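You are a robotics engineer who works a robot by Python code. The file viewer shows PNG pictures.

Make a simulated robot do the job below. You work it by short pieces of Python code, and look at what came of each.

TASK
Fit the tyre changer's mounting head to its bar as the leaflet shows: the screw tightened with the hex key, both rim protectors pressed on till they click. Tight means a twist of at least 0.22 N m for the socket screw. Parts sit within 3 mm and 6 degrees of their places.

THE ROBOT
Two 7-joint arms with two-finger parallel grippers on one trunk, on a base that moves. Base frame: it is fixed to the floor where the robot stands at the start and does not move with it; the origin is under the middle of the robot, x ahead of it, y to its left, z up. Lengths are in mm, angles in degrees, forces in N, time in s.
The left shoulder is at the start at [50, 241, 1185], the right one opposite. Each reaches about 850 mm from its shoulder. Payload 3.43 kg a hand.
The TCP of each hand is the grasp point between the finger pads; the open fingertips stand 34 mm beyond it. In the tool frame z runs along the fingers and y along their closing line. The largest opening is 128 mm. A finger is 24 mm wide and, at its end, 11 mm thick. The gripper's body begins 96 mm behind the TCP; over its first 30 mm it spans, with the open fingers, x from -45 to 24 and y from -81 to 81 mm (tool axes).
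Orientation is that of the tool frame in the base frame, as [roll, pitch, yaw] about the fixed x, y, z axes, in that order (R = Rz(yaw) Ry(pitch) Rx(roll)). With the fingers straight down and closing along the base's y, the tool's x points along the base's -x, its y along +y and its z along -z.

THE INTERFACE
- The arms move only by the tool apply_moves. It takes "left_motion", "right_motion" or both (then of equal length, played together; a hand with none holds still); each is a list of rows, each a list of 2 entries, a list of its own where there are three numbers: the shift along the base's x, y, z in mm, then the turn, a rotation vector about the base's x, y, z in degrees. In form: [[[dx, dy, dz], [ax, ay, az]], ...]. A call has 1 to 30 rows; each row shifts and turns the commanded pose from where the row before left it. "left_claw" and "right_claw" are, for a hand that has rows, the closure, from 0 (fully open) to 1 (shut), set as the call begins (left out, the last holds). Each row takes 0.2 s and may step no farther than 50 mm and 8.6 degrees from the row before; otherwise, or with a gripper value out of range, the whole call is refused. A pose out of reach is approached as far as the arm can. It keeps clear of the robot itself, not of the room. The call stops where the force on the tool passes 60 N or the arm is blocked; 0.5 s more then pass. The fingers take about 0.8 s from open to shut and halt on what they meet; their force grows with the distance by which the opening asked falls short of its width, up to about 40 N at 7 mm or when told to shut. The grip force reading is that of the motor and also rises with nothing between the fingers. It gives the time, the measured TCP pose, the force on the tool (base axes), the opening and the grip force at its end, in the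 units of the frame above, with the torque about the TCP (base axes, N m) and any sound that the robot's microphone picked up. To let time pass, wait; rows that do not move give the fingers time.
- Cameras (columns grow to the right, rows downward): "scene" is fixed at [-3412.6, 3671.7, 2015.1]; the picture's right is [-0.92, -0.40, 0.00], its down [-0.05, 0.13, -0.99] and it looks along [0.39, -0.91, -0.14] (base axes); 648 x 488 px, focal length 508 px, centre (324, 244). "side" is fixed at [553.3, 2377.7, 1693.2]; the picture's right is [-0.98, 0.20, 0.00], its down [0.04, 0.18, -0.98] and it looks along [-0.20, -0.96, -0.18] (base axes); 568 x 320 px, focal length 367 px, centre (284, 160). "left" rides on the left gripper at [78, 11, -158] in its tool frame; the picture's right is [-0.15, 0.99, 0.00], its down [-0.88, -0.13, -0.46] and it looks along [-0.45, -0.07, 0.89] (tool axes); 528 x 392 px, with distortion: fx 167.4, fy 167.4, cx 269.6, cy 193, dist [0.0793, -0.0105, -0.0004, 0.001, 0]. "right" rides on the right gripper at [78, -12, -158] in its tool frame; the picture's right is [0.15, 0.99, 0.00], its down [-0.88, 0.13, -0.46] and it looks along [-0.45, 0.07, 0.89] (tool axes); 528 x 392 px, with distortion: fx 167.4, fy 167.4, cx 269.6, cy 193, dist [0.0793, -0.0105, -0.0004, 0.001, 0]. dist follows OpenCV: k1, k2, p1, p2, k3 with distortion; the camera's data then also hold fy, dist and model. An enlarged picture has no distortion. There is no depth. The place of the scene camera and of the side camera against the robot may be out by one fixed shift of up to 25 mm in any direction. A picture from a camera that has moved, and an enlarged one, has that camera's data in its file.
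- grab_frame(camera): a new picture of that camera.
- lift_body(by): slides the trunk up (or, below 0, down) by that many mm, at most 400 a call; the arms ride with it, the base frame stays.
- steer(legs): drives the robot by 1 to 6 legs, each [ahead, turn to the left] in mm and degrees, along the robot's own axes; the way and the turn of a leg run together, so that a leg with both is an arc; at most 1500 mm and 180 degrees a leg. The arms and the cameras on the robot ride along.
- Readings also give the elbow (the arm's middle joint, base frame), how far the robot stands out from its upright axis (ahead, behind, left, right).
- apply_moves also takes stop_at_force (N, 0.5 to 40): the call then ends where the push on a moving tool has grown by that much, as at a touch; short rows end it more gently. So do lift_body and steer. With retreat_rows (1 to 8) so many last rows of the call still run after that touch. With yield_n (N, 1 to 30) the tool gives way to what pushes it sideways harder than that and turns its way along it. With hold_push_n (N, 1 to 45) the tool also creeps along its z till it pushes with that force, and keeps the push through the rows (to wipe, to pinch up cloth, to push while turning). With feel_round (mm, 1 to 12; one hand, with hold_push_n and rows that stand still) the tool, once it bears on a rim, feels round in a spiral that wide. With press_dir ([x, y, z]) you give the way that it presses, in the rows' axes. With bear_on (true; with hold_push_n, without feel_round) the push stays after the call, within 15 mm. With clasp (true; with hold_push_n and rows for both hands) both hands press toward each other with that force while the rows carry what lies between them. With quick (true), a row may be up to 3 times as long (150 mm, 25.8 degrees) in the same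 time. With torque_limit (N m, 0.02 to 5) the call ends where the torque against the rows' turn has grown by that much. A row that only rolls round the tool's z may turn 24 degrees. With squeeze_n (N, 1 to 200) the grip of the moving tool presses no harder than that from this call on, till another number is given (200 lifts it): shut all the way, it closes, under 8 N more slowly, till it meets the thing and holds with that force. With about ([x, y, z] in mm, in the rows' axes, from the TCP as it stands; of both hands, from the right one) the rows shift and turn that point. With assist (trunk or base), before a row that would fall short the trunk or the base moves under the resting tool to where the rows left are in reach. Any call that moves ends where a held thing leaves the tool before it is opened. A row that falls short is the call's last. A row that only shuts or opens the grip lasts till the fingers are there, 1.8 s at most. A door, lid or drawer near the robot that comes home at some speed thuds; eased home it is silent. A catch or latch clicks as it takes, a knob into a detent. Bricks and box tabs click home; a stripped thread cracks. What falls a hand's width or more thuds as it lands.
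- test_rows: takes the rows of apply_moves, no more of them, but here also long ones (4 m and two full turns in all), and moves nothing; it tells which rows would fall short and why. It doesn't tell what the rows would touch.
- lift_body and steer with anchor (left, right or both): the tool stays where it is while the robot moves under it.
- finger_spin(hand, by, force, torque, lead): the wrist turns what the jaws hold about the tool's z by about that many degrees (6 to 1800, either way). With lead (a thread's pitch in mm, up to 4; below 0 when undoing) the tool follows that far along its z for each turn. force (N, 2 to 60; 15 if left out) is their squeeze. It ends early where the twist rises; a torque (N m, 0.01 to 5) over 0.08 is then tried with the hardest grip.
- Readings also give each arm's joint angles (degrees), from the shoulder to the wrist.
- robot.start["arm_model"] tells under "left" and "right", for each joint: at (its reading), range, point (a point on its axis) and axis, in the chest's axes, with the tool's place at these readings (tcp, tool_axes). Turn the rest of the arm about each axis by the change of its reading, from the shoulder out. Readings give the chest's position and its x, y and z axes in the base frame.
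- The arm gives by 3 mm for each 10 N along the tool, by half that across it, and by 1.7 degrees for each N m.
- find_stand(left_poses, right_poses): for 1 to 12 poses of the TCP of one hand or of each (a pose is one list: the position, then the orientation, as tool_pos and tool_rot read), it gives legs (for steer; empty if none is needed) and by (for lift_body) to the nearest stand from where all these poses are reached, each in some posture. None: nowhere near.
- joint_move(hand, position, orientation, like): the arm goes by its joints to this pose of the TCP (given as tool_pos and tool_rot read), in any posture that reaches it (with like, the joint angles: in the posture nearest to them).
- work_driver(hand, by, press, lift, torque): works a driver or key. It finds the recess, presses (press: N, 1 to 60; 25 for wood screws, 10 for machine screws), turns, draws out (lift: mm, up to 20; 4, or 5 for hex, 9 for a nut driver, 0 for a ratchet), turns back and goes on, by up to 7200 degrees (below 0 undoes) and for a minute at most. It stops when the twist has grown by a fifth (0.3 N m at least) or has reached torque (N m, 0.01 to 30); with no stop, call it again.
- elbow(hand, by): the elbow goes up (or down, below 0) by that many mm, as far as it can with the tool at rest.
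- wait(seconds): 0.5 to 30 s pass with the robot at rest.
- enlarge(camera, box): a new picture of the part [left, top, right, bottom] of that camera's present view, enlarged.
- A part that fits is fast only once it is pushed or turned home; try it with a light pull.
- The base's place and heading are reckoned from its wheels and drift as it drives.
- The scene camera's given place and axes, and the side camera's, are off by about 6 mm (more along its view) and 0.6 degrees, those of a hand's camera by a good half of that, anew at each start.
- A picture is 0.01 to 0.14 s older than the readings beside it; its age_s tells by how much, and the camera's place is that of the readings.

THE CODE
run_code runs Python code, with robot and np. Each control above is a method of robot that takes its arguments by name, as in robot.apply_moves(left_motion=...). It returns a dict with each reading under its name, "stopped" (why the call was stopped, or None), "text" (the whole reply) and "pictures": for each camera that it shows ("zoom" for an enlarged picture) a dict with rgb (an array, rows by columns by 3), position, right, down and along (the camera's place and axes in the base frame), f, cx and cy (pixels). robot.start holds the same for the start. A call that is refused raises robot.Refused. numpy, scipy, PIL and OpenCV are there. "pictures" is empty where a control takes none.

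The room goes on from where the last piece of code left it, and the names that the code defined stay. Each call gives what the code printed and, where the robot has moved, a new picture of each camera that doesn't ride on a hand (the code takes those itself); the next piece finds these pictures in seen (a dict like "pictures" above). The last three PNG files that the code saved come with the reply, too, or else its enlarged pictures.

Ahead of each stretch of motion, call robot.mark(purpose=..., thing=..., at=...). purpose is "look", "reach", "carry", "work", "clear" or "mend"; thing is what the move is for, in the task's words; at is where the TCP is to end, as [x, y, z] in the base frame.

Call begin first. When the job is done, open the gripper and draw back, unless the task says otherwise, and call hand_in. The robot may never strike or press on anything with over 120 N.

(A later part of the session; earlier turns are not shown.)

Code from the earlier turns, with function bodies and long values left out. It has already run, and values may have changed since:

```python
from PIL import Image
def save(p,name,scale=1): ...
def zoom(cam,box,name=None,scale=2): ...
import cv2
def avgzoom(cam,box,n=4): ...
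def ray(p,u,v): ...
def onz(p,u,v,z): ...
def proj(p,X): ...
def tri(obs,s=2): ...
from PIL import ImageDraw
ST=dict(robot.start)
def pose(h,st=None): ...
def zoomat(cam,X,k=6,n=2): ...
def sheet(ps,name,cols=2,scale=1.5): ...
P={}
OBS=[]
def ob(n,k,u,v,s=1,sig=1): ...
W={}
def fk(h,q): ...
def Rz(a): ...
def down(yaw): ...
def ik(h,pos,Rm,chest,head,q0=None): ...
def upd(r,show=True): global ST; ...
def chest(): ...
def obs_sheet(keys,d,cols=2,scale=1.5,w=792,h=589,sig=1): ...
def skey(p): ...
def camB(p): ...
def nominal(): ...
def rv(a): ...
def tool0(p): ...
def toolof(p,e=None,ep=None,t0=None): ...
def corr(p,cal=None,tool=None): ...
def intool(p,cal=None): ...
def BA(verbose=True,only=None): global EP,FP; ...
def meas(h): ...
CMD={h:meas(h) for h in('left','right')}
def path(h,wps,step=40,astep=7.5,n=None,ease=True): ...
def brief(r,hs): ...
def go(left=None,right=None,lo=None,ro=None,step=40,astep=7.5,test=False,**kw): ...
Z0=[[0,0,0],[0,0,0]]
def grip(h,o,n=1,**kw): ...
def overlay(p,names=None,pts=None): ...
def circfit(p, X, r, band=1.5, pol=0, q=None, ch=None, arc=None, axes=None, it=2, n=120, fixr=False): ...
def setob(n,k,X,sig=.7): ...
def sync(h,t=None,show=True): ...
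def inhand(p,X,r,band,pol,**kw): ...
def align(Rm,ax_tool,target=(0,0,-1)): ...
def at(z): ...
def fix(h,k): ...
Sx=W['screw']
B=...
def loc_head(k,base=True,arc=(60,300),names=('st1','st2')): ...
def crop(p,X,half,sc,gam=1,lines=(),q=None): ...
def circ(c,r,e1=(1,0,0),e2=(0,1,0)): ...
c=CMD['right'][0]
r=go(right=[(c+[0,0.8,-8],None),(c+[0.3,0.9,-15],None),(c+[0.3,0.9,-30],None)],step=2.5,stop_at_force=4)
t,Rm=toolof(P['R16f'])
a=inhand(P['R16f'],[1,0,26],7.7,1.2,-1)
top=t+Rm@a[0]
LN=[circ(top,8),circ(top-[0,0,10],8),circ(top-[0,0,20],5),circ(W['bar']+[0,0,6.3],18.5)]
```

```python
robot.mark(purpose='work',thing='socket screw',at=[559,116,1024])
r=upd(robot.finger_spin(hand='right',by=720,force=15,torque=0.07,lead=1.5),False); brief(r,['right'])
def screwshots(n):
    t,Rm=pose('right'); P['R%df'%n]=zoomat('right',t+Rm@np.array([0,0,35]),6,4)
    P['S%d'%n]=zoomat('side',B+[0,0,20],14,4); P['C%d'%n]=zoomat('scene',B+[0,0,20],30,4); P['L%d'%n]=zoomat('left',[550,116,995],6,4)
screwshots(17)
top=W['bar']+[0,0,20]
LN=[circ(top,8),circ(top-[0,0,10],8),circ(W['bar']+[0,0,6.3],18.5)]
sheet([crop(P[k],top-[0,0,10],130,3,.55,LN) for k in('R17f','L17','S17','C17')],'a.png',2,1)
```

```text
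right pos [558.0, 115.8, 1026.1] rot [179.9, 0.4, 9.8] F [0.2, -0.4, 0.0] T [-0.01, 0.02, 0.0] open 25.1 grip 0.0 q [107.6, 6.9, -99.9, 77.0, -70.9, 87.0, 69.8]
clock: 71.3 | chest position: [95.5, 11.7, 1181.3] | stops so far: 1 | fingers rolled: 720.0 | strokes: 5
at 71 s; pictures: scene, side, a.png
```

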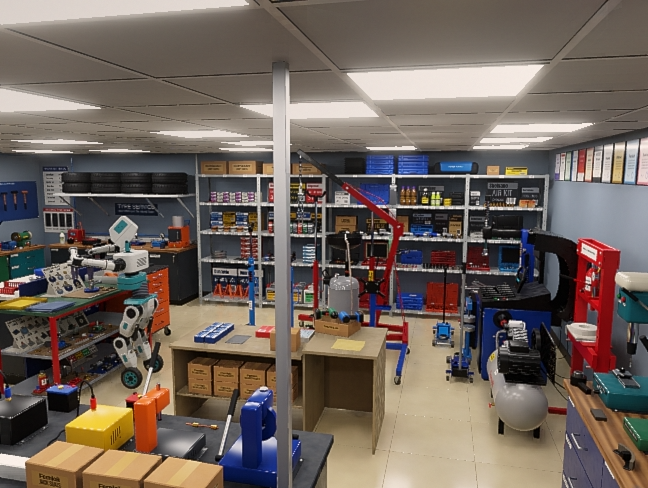

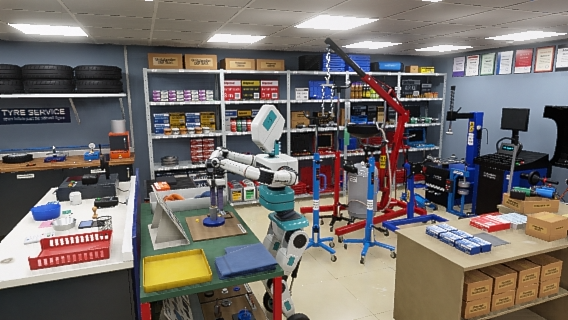

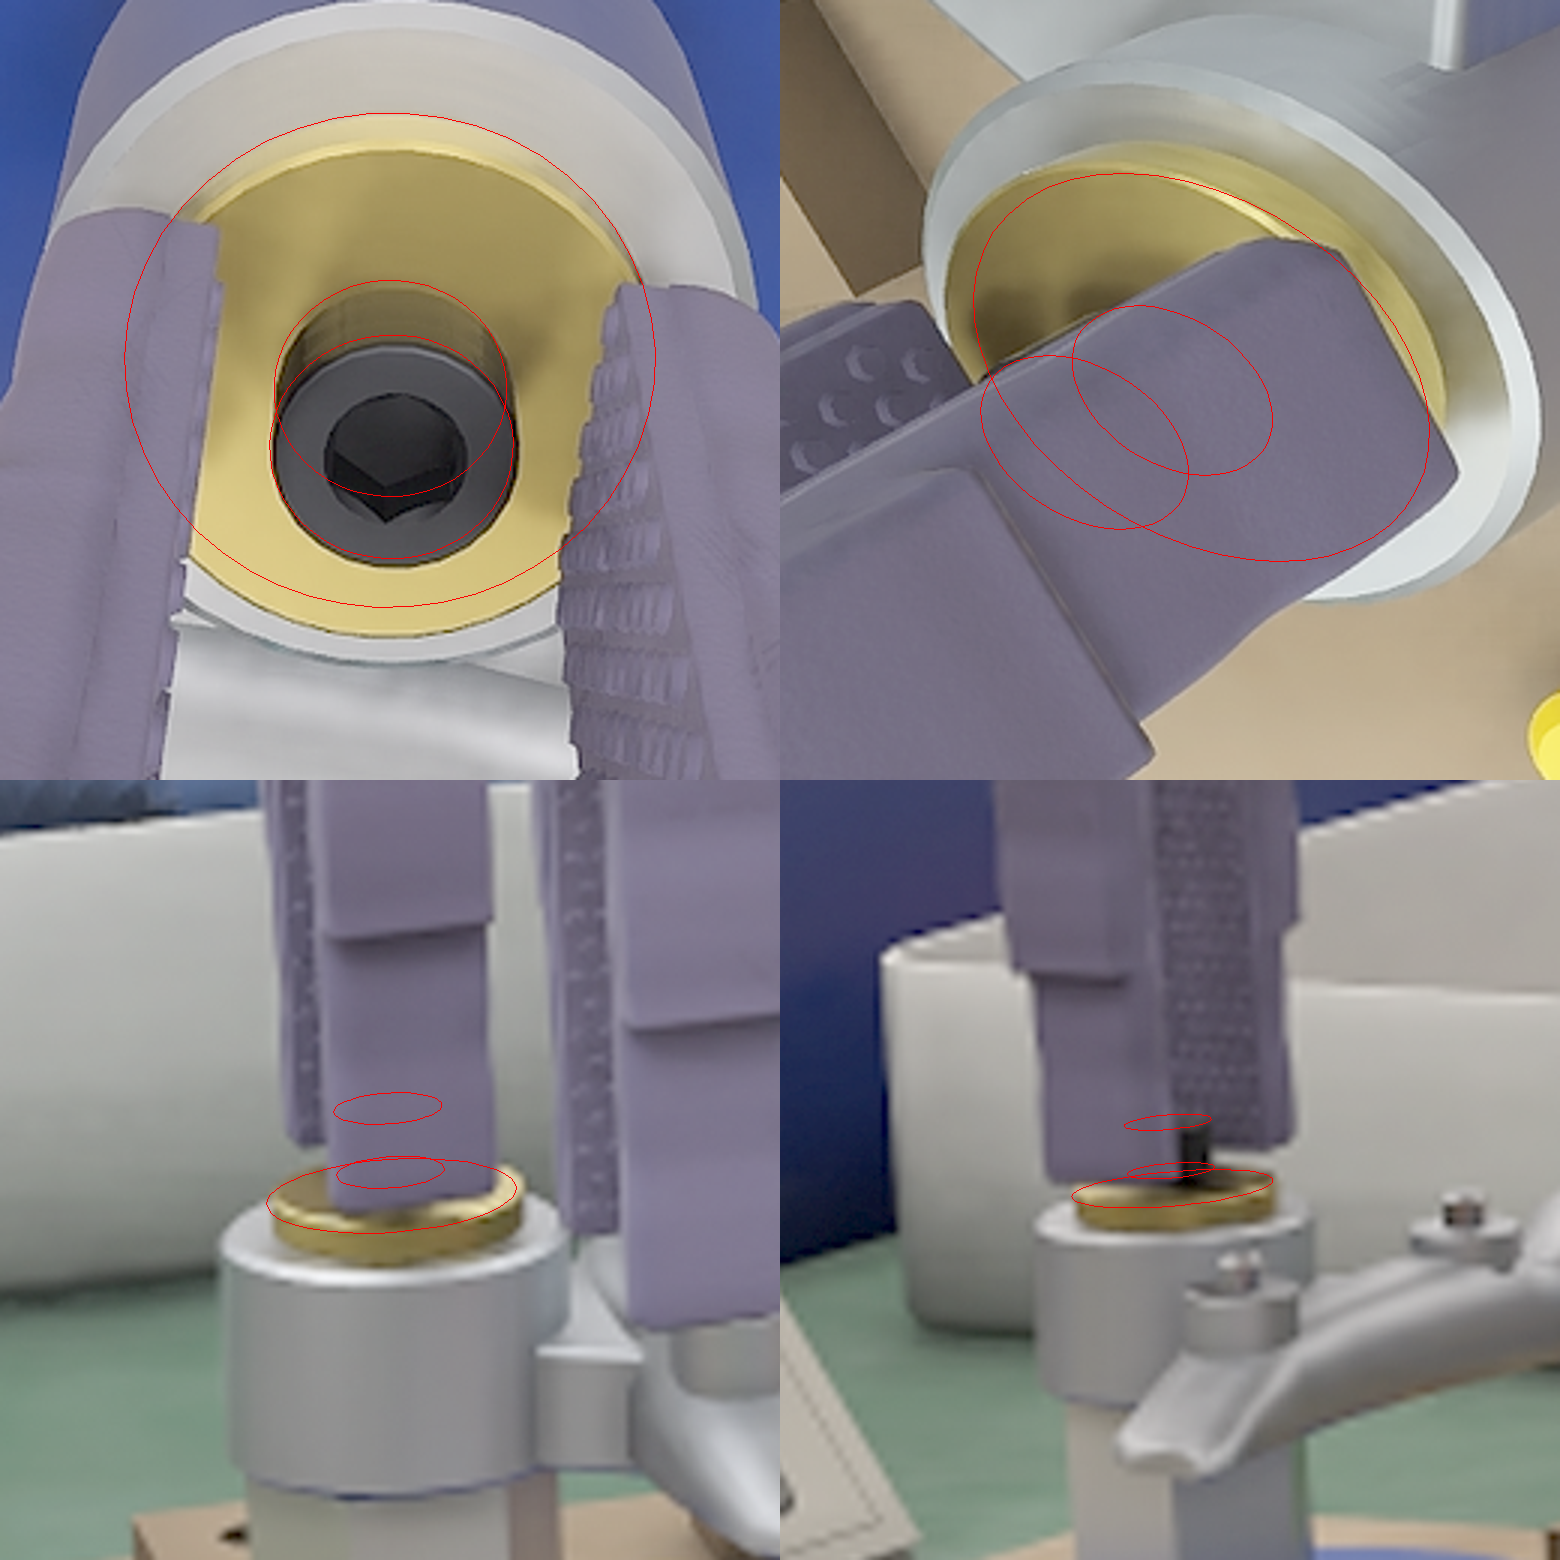

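```python
P['R17g']=zoomat('right',[600,100,900],3.2)
a=circfit(P['R17g'],W['base'],67.1,1.8,-1,arc=(-100,100),fixr=True); print(a); setob('base','R17g',a[0],.8)
a=circfit(P['R17g'],W['protA'],7.5,1.8,-1); print(a); setob('protA','R17g',a[0])
a=circfit(P['R17f'],W['btop'],24.5,1.2,-1,arc=(-70,70),fixr=True); print(a); setob('btop','R17f',a[0],1.2)
save(P['R17g'],'b.png',2)
r=upd(robot.finger_spin(hand='right',by=960,force=15,torque=0.07,lead=1.5),False); brief(r,['right'])
screwshots(18)
top=W['bar']+[0,0,16.4]
LN=[circ(top,8),circ(top-[0,0,10],8),circ(W['bar']+[0,0,6.3],18.5)]
sheet([crop(P[k],top-[0,0,10],130,3,.55,LN) for k in('R18f','L18','S18','C18')],'a.png',2,1)
BA(only=('bar','btop','wtop','st1','st2'))
```

```text
(array([558.41, 115.47, 896.74]), 67.1, 0.036, 113)
(array([663.22,  60.18, 885.44]), 7.52, 0.004, 120)
(array([559.29, 116.26, 981.45]), 24.5, 0.116, 76)
right pos [558.1, 117.6, 1022.7] rot [179.5, 0.8, 60.8] F [-0.1, 0.3, -1.2] T [0.01, 0.0, 0.0] open 25.4 grip 0.0 q [104.8, 6.7, -96.5, 76.7, -74.8, 89.9, 19.7]
clock: 112.0 | chest position: [95.5, 11.7, 1181.3] | stops so far: 1 | fingers rolled: 724.0 | strokes: 7 | stopped: the twist at the wrist rose to the torque asked for
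  big boss z2 [-0.12  2.43]
left [ 0.93 -1.5   4.96  0.13 -0.06  0.2 ] [0.3  0.53 1.03 0.08 0.07 0.06]
right [-0.81 -1.16  0.37 -0.01  0.06  0.12] [0.28 0.53 1.03 0.08 0.07 0.06]
FP [11.69  0.66 33.61] EP [-1.19  0.2  -0.24] cost 64.7 nobs 126
bar [558.99 116.2  979.88] [0.25 0.2  1.11]
btop [558.86 115.95 981.03] [0.26 0.22 1.12]
st1 [518.6   80.13 982.13] [0.24 0.21 1.14]
st2 [508.35 146.88 982.43] [0.24 0.2  1.12]
wtop [556.13 115.46 989.86] [3.33 1.18 9.81]
at 112 s; pictures: scene, side, b.png, a.png
```

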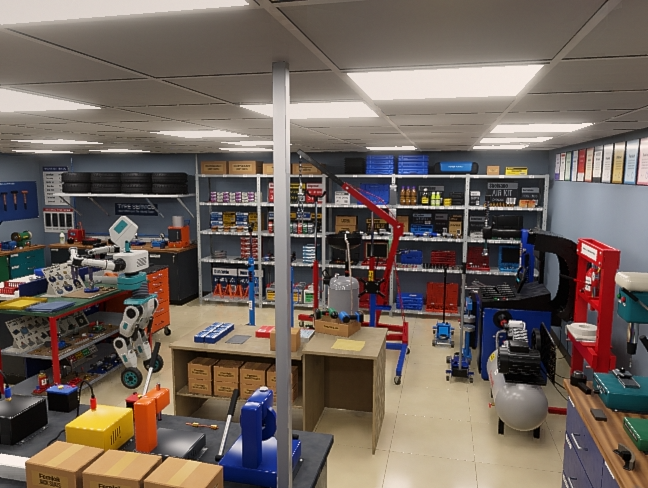

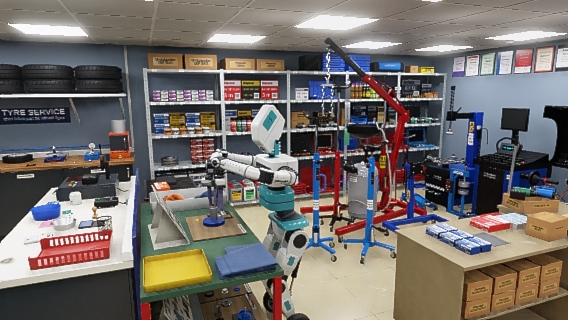

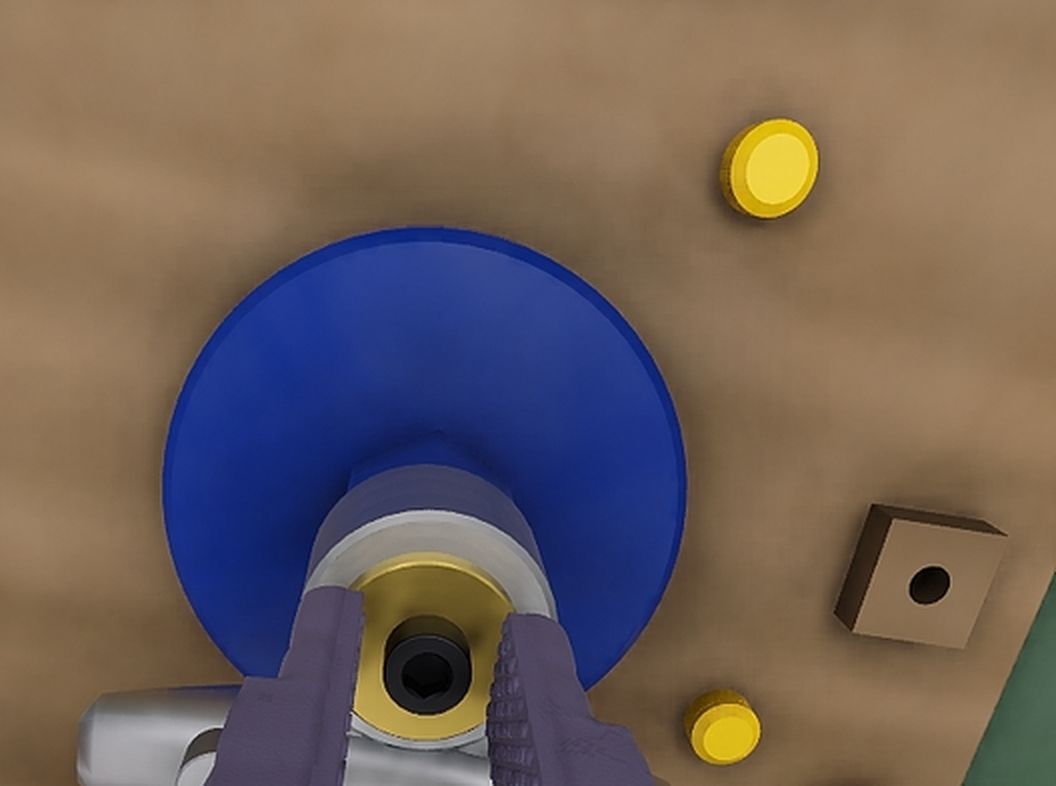

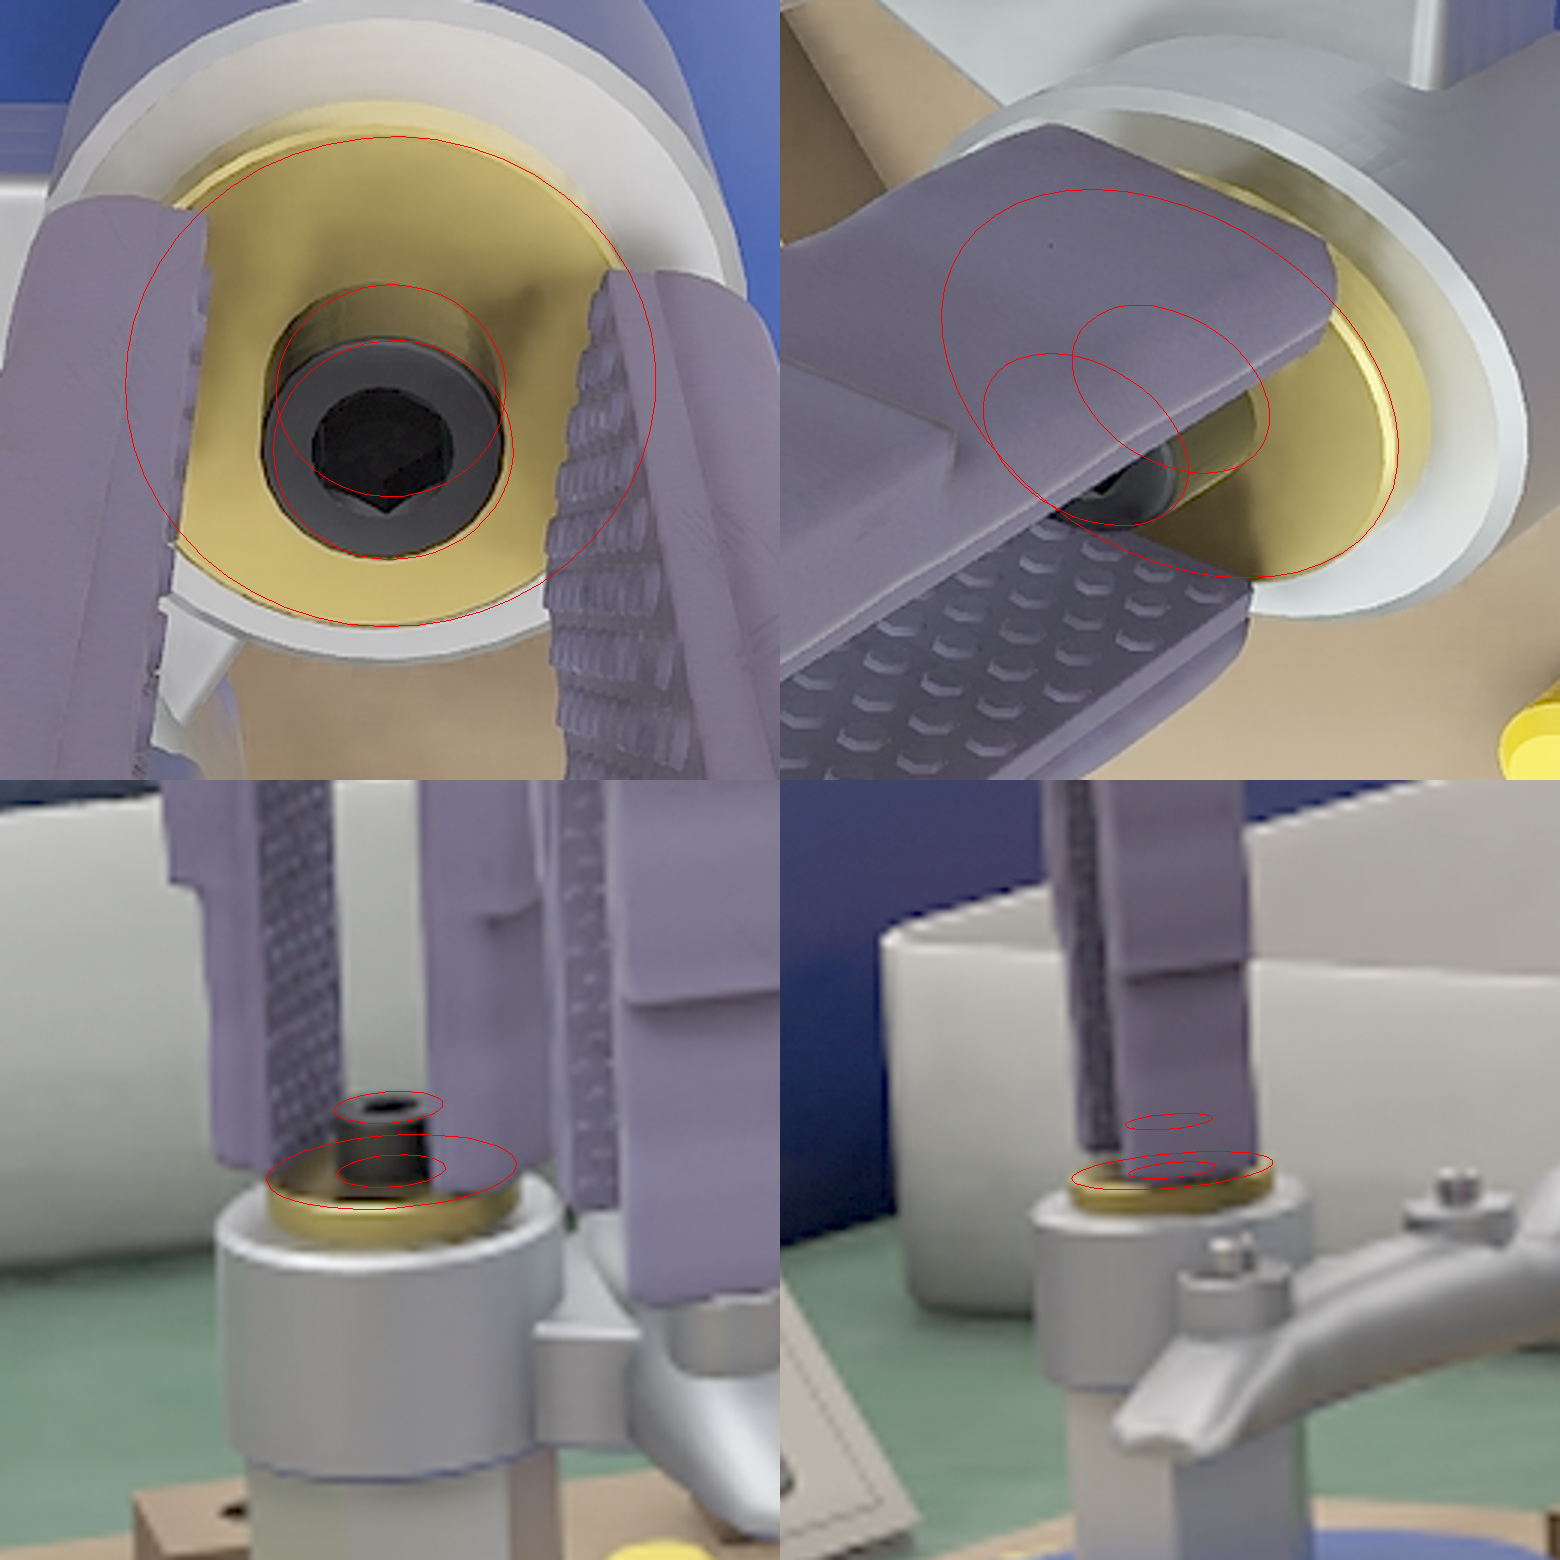

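```python
def ortho(p,c,z,yaw,w,h,res,gam=.6,grid=10,q=None,axes=None):
    q=q or corr(p); e1=Rz(yaw)[:,0]; e2=-Rz(yaw)[:,1]
    if axes: e1,e2=axes
    a=(np.arange(int(w*res))+.5)/res-w/2; b=(np.arange(int(h*res))+.5)/res-h/2
    X=np.array([c[0],c[1],z])+a[None,:,None]*e1+b[:,None,None]*e2; uv=(proj(q,X)-.5).astype(np.float32)
    I=cv2.remap((255*(p['rgb']/255.)**gam).astype(np.uint8),uv[...,0],uv[...,1],cv2.INTER_CUBIC); im=Image.fromarray(I); d=ImageDraw.Draw(im)
    for x in np.arange(-(w//2//grid)*grid,w/2,grid):
        for y in np.arange(-(h//2//grid)*grid,h/2,grid):
            u,v=(x+w/2)*res,(y+h/2)*res; k=6 if x==0 and y==0 else 2
            d.line([u-k,v,u+k,v],fill='red'); d.line([u,v-k,u,v+k],fill='red')
    return im
K=W['k8']; print(K)
sheet([ortho(P[k],K,K[2],99.5,140,110,6) for k in('R1key','R12g','L4key','L1key')],'a.png',2,1)
a=circfit(P['R18f'],W['bar']+[0,0,16.3],7.7,1.2,-1); print(a)
ortho(P['R18f'],a[0],a[0][2],0,24,24,30,.4,5).save('b.png')
def tilt(th): return Rz(9.5)@rv([-th,0,0])@Rz(-9.5)
for th in(45,60,90):
  for c in([470,70,1080],[520,80,1100]):
    Tm=tilt(th); RL=Tm@down(99.5); u=RL[:,0]; n=-RL[:,2]; s=RL[:,1]; RR=np.stack([-s,n,u],1); c=np.array(c)
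    ql,e1,el=ik('left',c+27*n,RL,*chest(),ST['left_joint angles']); qr,e2,er=ik('right',c-62*u,RR,*chest(),[100,7,-85,75,-80,98,-108])
    print(th,c,ql.round(0),round(e1,1),el.round(0),qr.round(0),round(e2,1),er.round(0))
```

```text
[452.38  -9.25 891.18]
(array([558.03, 116.09, 996.18]), 8.19, 0.081, 91)
45 [ 470   70 1080] [ 81.  41. -62. 117. 106. -69. -17.] 0.0 [ 298.  492. 1150.] [  89.   54.  -67.  120.  -63.   67. -111.] 0.0 [ 434. -410. 1186.]
45 [ 520   80 1100] [ 84.  36. -62. 104. 109. -73. -24.] 0.0 [ 317.  476. 1162.] [  92.   48.  -68.  107.  -61.   71. -117.] 0.0 [ 451. -386. 1197.]
60 [ 470   70 1080] [ 56.  41. -43. 120. 103. -67. -25.] 0.0 [ 262.  490. 1059.] [ 111.   44.  -84.  114.  -60.   73. -105.] 0.0 [ 450. -366. 1268.]
60 [ 520   80 1100] [ 62.  37. -44. 108. 106. -70. -30.] 0.0 [ 291.  476. 1076.] [ 112.   39.  -86.  101.  -58.   76. -113.] 0.0 [ 458. -344. 1278.]
90 [ 470   70 1080] [ 19.  23. -15. 117. 107. -68. -51.] 0.0 [183. 395. 916.] [ 131.   15. -102.   95.  -51.   88. -104.] 0.0 [ 433. -228. 1378.]
90 [ 520   80 1100] [ 29.  21. -17. 106. 108. -71. -51.] 0.0 [230. 393. 936.] [ 131.   11. -106.   81.  -50.   91. -114.] 0.0 [ 432. -207. 1379.]
at 112 s; pictures: a.png, b.png
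```

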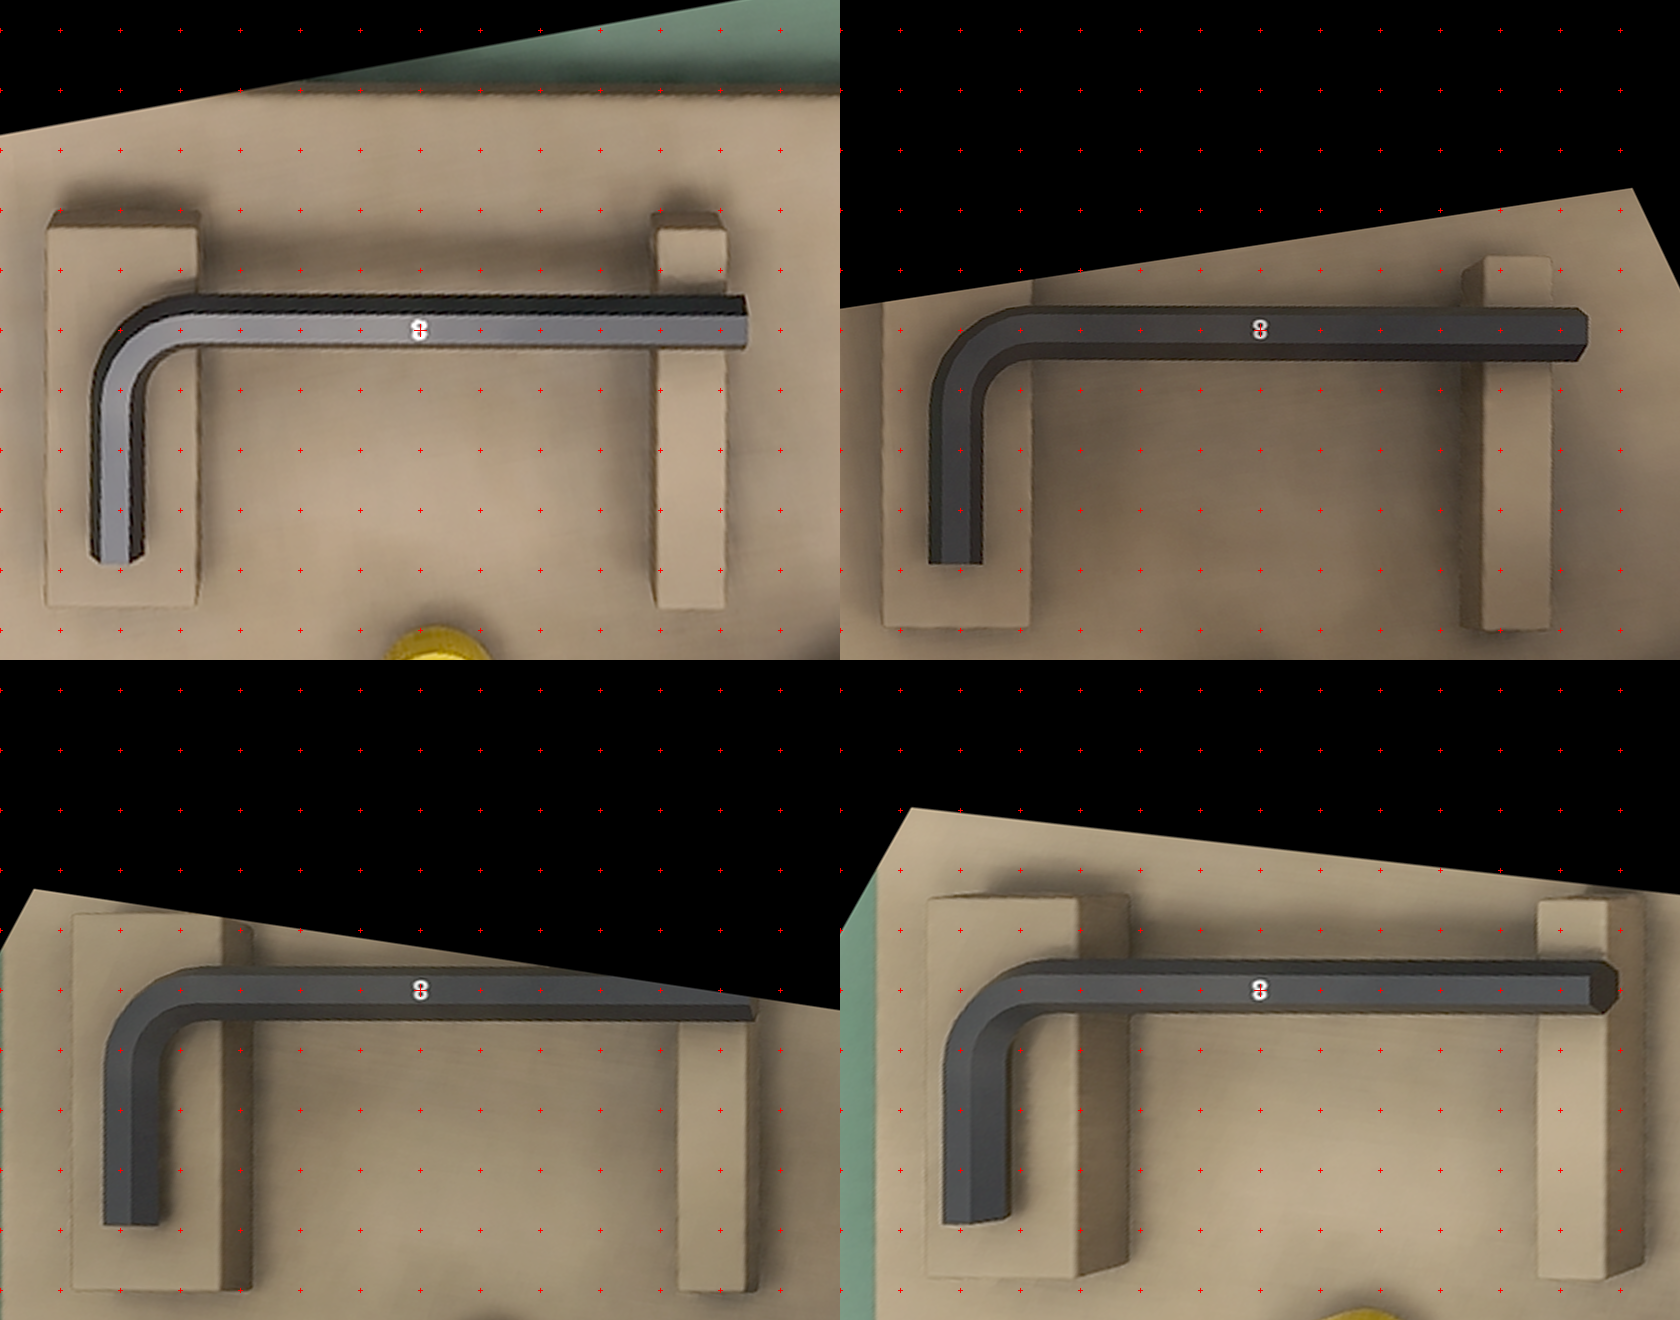

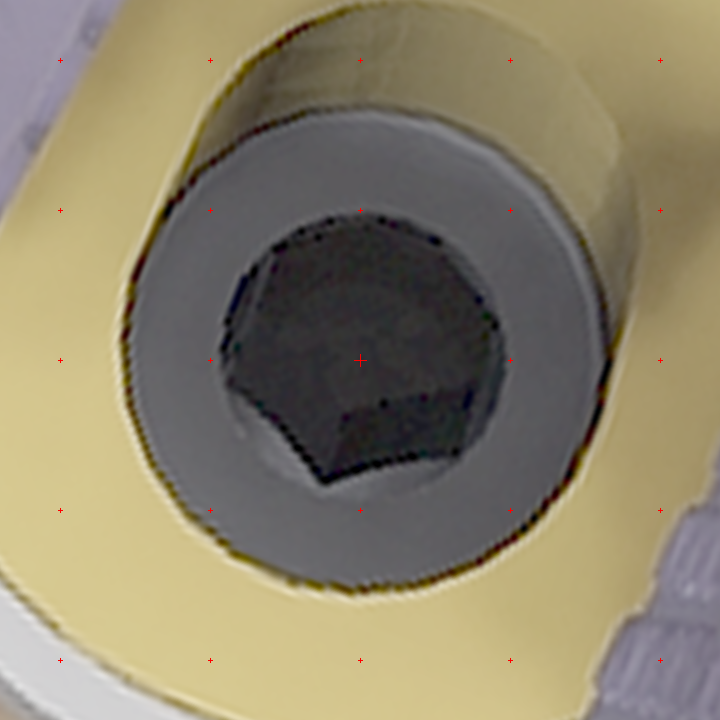

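```python
def go2(left,right,lagl=0,lagr=0,lo=None,ro=None,step=40,astep=7.5,test=False,**kw):
    nl=len(path('left',left,step,astep)[0]); nr=len(path('right',right,step,astep)[0]); N=max(nl+lagl,nr+lagr)
    L,el=path('left',left,step,astep,n=N-lagl); R,er=path('right',right,step,astep,n=N-lagr)
    a=dict(left_motion=[Z0]*lagl+L,right_motion=[Z0]*lagr+R)
    if test:
        pl=CMD['left'][0]+np.cumsum([r[0] for r in a['left_motion']],0); pr=CMD['right'][0]+np.cumsum([r[0] for r in a['right_motion']],0)
        print(N,'tcp gap',np.linalg.norm((pl-pr)[:,:2],axis=1).round(0)); t=robot.test_rows(**a)['text']; print(t); return t
    if lo is not None: a['left_claw']=float(np.clip(1-lo/128,0,1))
    if ro is not None: a['right_claw']=float(np.clip(1-ro/128,0,1))
    r=upd(robot.apply_moves(**a,**kw),False)
    for h,e in(('left',el),('right',er)): CMD[h]=e if not r['stopped'] else meas(h)
    brief(r,('left','right')); return r
CMD['right']=meas('right'); CMD['left']=meas('left')
KEY0=W['k8']-[0,0,4]; U0=Rz(99.5)[:,0]; G=KEY0+20*U0
TH=45; RL=tilt(TH)@down(99.5); RR=np.stack([-RL[:,1],-RL[:,2],RL[:,0]],1)
c=CMD['right'][0]
Rmid=align(down(150),[0,0,1],(-.05,.35,-.93))
wl=[([470,150,1062],down(140)),([G[0],G[1]+8,1010],down(103)),([G[0],G[1],958],down(99.5))]
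wr=[(c+[0,0,30],None),([555,-10,1095],down(100)),([548,-130,1120],Rmid),([540,-175,1130],RR)]
go2(wl,wr,lagl=8,test=True)
```

```text
24 tcp gap [215. 217. 230. 251. 277. 304. 328. 346. 352. 346. 339. 332. 324. 315.
 305. 293. 279. 262. 244. 228. 216. 210. 207. 207.]
every row is in reach
at 112 s; pictures: scene, side
```

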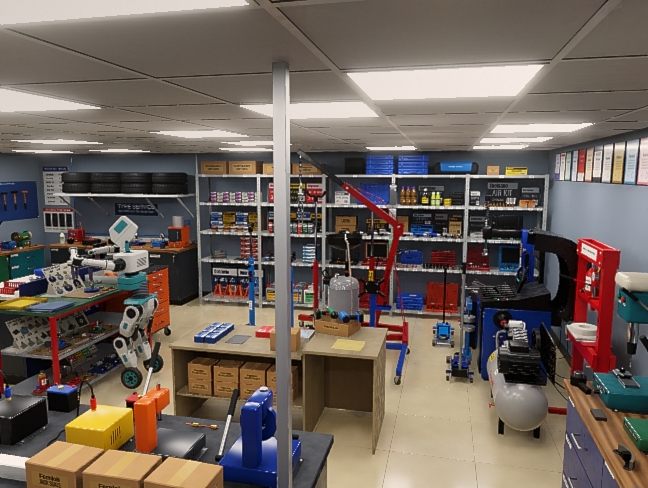

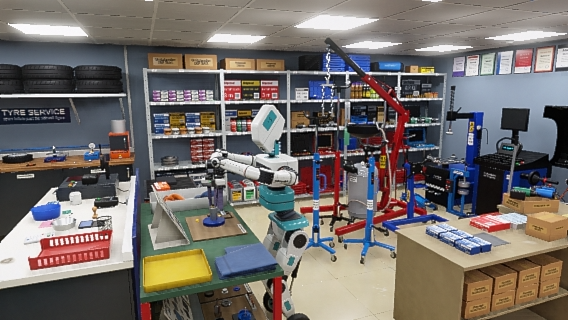

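```python
robot.mark(purpose='reach',thing='hex key',at=[G[0],G[1],913])
r=go2(wl,wr,lagl=8,lo=30)
t,Rm=pose('left'); P['L19f']=zoomat('left',G+[0,0,4],4.5); P['L19g']=zoomat('left',[520,20,885],4.5); P['R19k']=zoomat('right',G+[10,0,15],6); P['R19h']=zoomat('right',[540,116,985],6)
sheet([overlay(P[k]) for k in('L19f','L19g','R19k','R19h')],'a.png')
```

```text
left pos [450.3, 11.4, 956.8] rot [-179.8, -0.1, 99.3] F [0.4, 0.5, 0.7] T [0.02, 0.0, 0.01] open 29.4 grip 0.2 q [93.4, 1.7, -91.6, 97.9, 93.5, -88.1, 4.0]
right pos [541.3, -175.5, 1129.6] rot [134.9, 0.2, -170.4] F [-0.1, -0.9, 0.1] T [-0.02, 0.0, 0.02] open 25.4 grip 0.1 q [87.9, 78.0, -66.4, 102.8, -46.5, 87.0, -146.1]
clock: 117.3 | left joints allow a turn about the tool's z of: [170.0, -170.0] | right joints allow a turn about the tool's z of: [320.0, -30.0] | chest position: [95.6, 11.9, 1181.4] | stops so far: 1
at 117 s; pictures: scene, side, a.png
```

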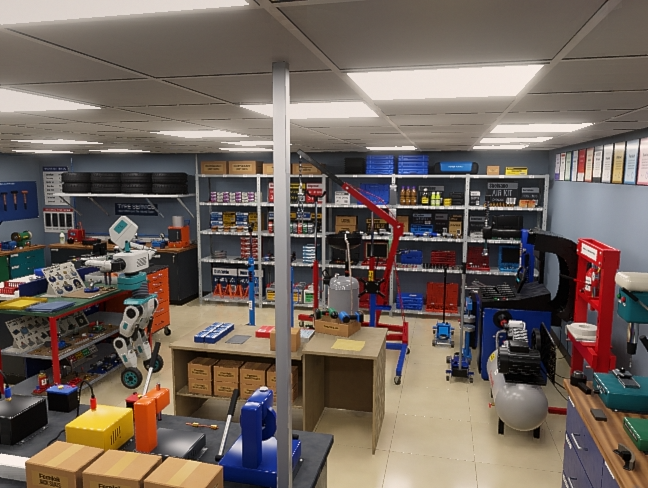

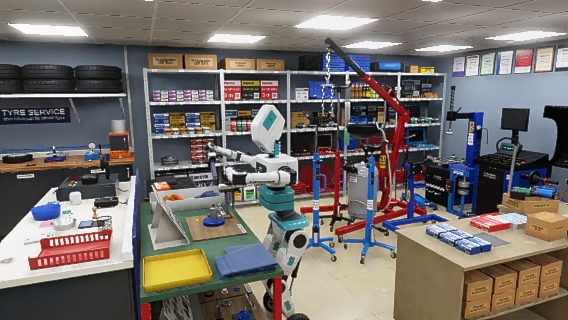

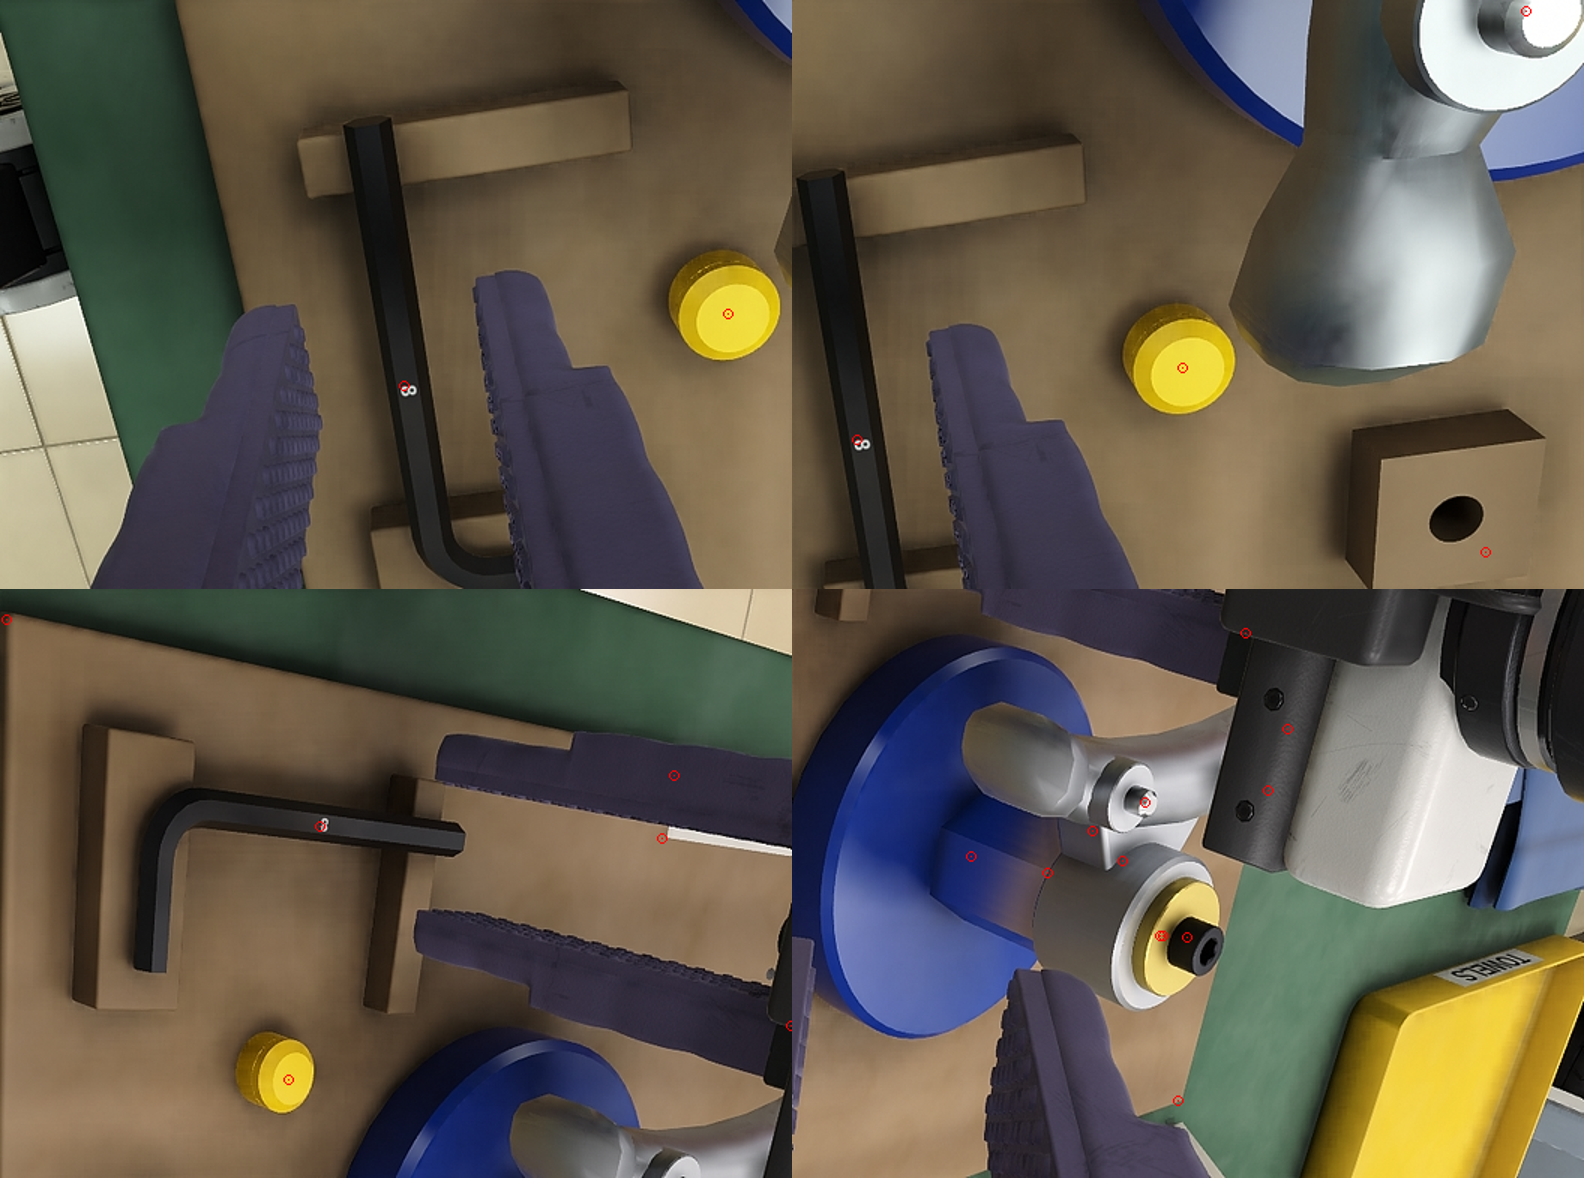

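```python
obs_sheet(('L19f','L19g','R19k','R19h'),{'k8':[(408.5,390.5),(324,824.5)],'lab2':[(667,837.5)]})
for k in('L19g','R19k'): a=circfit(P[k],W['protB'],7.5,1.8,-1); print(a); setob('protB',k,a[0])
OBS[:]=[o for o in OBS if o[0]!='wtop']; W.pop('wtop')
BA(only=('bar','k8','protB','st1','st2'))
fix('left','L19f'); fix('right','R19k')
KEY0=W['k8']-[0,0,4]; G=KEY0+20*U0
r=go(left=[([G[0],G[1],930],down(99.5)),([G[0],G[1],913],down(99.5))],step=14)
P['L20f']=zoomat('left',G+[0,0,4],4.5)
r=grip('left',0)
P['L21f']=zoomat('left',G+[0,0,4],4.5); P['R21k']=zoomat('right',G+[10,0,15],6)
sheet([overlay(P[k]) for k in('L20f','L21f','R21k')]+[zoomat('scene',G+[0,0,50],16)],'a.png')
```

```text
(array([520.28,   4.5 , 885.03]), 7.51, 0.006, 120)
(array([518.6 ,   6.58, 885.03]), 7.6, 0.065, 101)
  big boss z2 [-0.11  2.46]
left [ 0.97 -1.34  4.4   0.12 -0.08  0.18] [0.29 0.47 0.78 0.08 0.07 0.06]
right [-0.77 -1.01 -0.19 -0.05  0.04  0.09] [0.27 0.44 0.75 0.07 0.06 0.06]
FP [11.7   0.69 33.15] EP [-1.23  0.23 -0.25] cost 67.6 nobs 129
bar [558.98 116.15 980.56] [0.24 0.19 0.8 ]
k8 [452.44  -9.38 891.79] [0.27 0.25 0.76]
protB [519.44   5.22 885.84] [0.26 0.23 0.76]
st1 [518.59  80.09 982.83] [0.23 0.21 0.83]
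st2 [508.34 146.8  983.07] [0.22 0.2  0.81]
left vis [449.81  11.47 955.86] cmd [449.08  10.48 958.  ]
right vis [ 540.99 -175.33 1129.52] cmd [ 540. -175. 1130.]
left pos [448.7, 9.5, 913.0] rot [-179.8, -0.1, 99.3] F [0.5, -0.4, -0.4] T [0.0, -0.02, 0.01] open 29.4 grip 0.0 q [90.4, 1.1, -96.1, 97.5, 89.8, -84.0, 4.2]
clock: 118.7 | left joints allow a turn about the tool's z of: [170.0, -160.0] | chest position: [95.5, 11.7, 1180.9] | stops so far: 1
left pos [448.4, 9.5, 912.9] rot [179.7, -0.2, 99.4] F [-0.5, 0.6, 0.1] T [0.0, 0.0, 0.04] open 7.6 grip 40.2 q [90.5, 1.0, -96.2, 97.9, 89.4, -84.0, 4.7]
clock: 119.4 | left joints allow a turn about the tool's z of: [170.0, -160.0] | chest position: [95.5, 11.7, 1180.9] | stops so far: 1
at 119 s; pictures: scene, side, a.png
```

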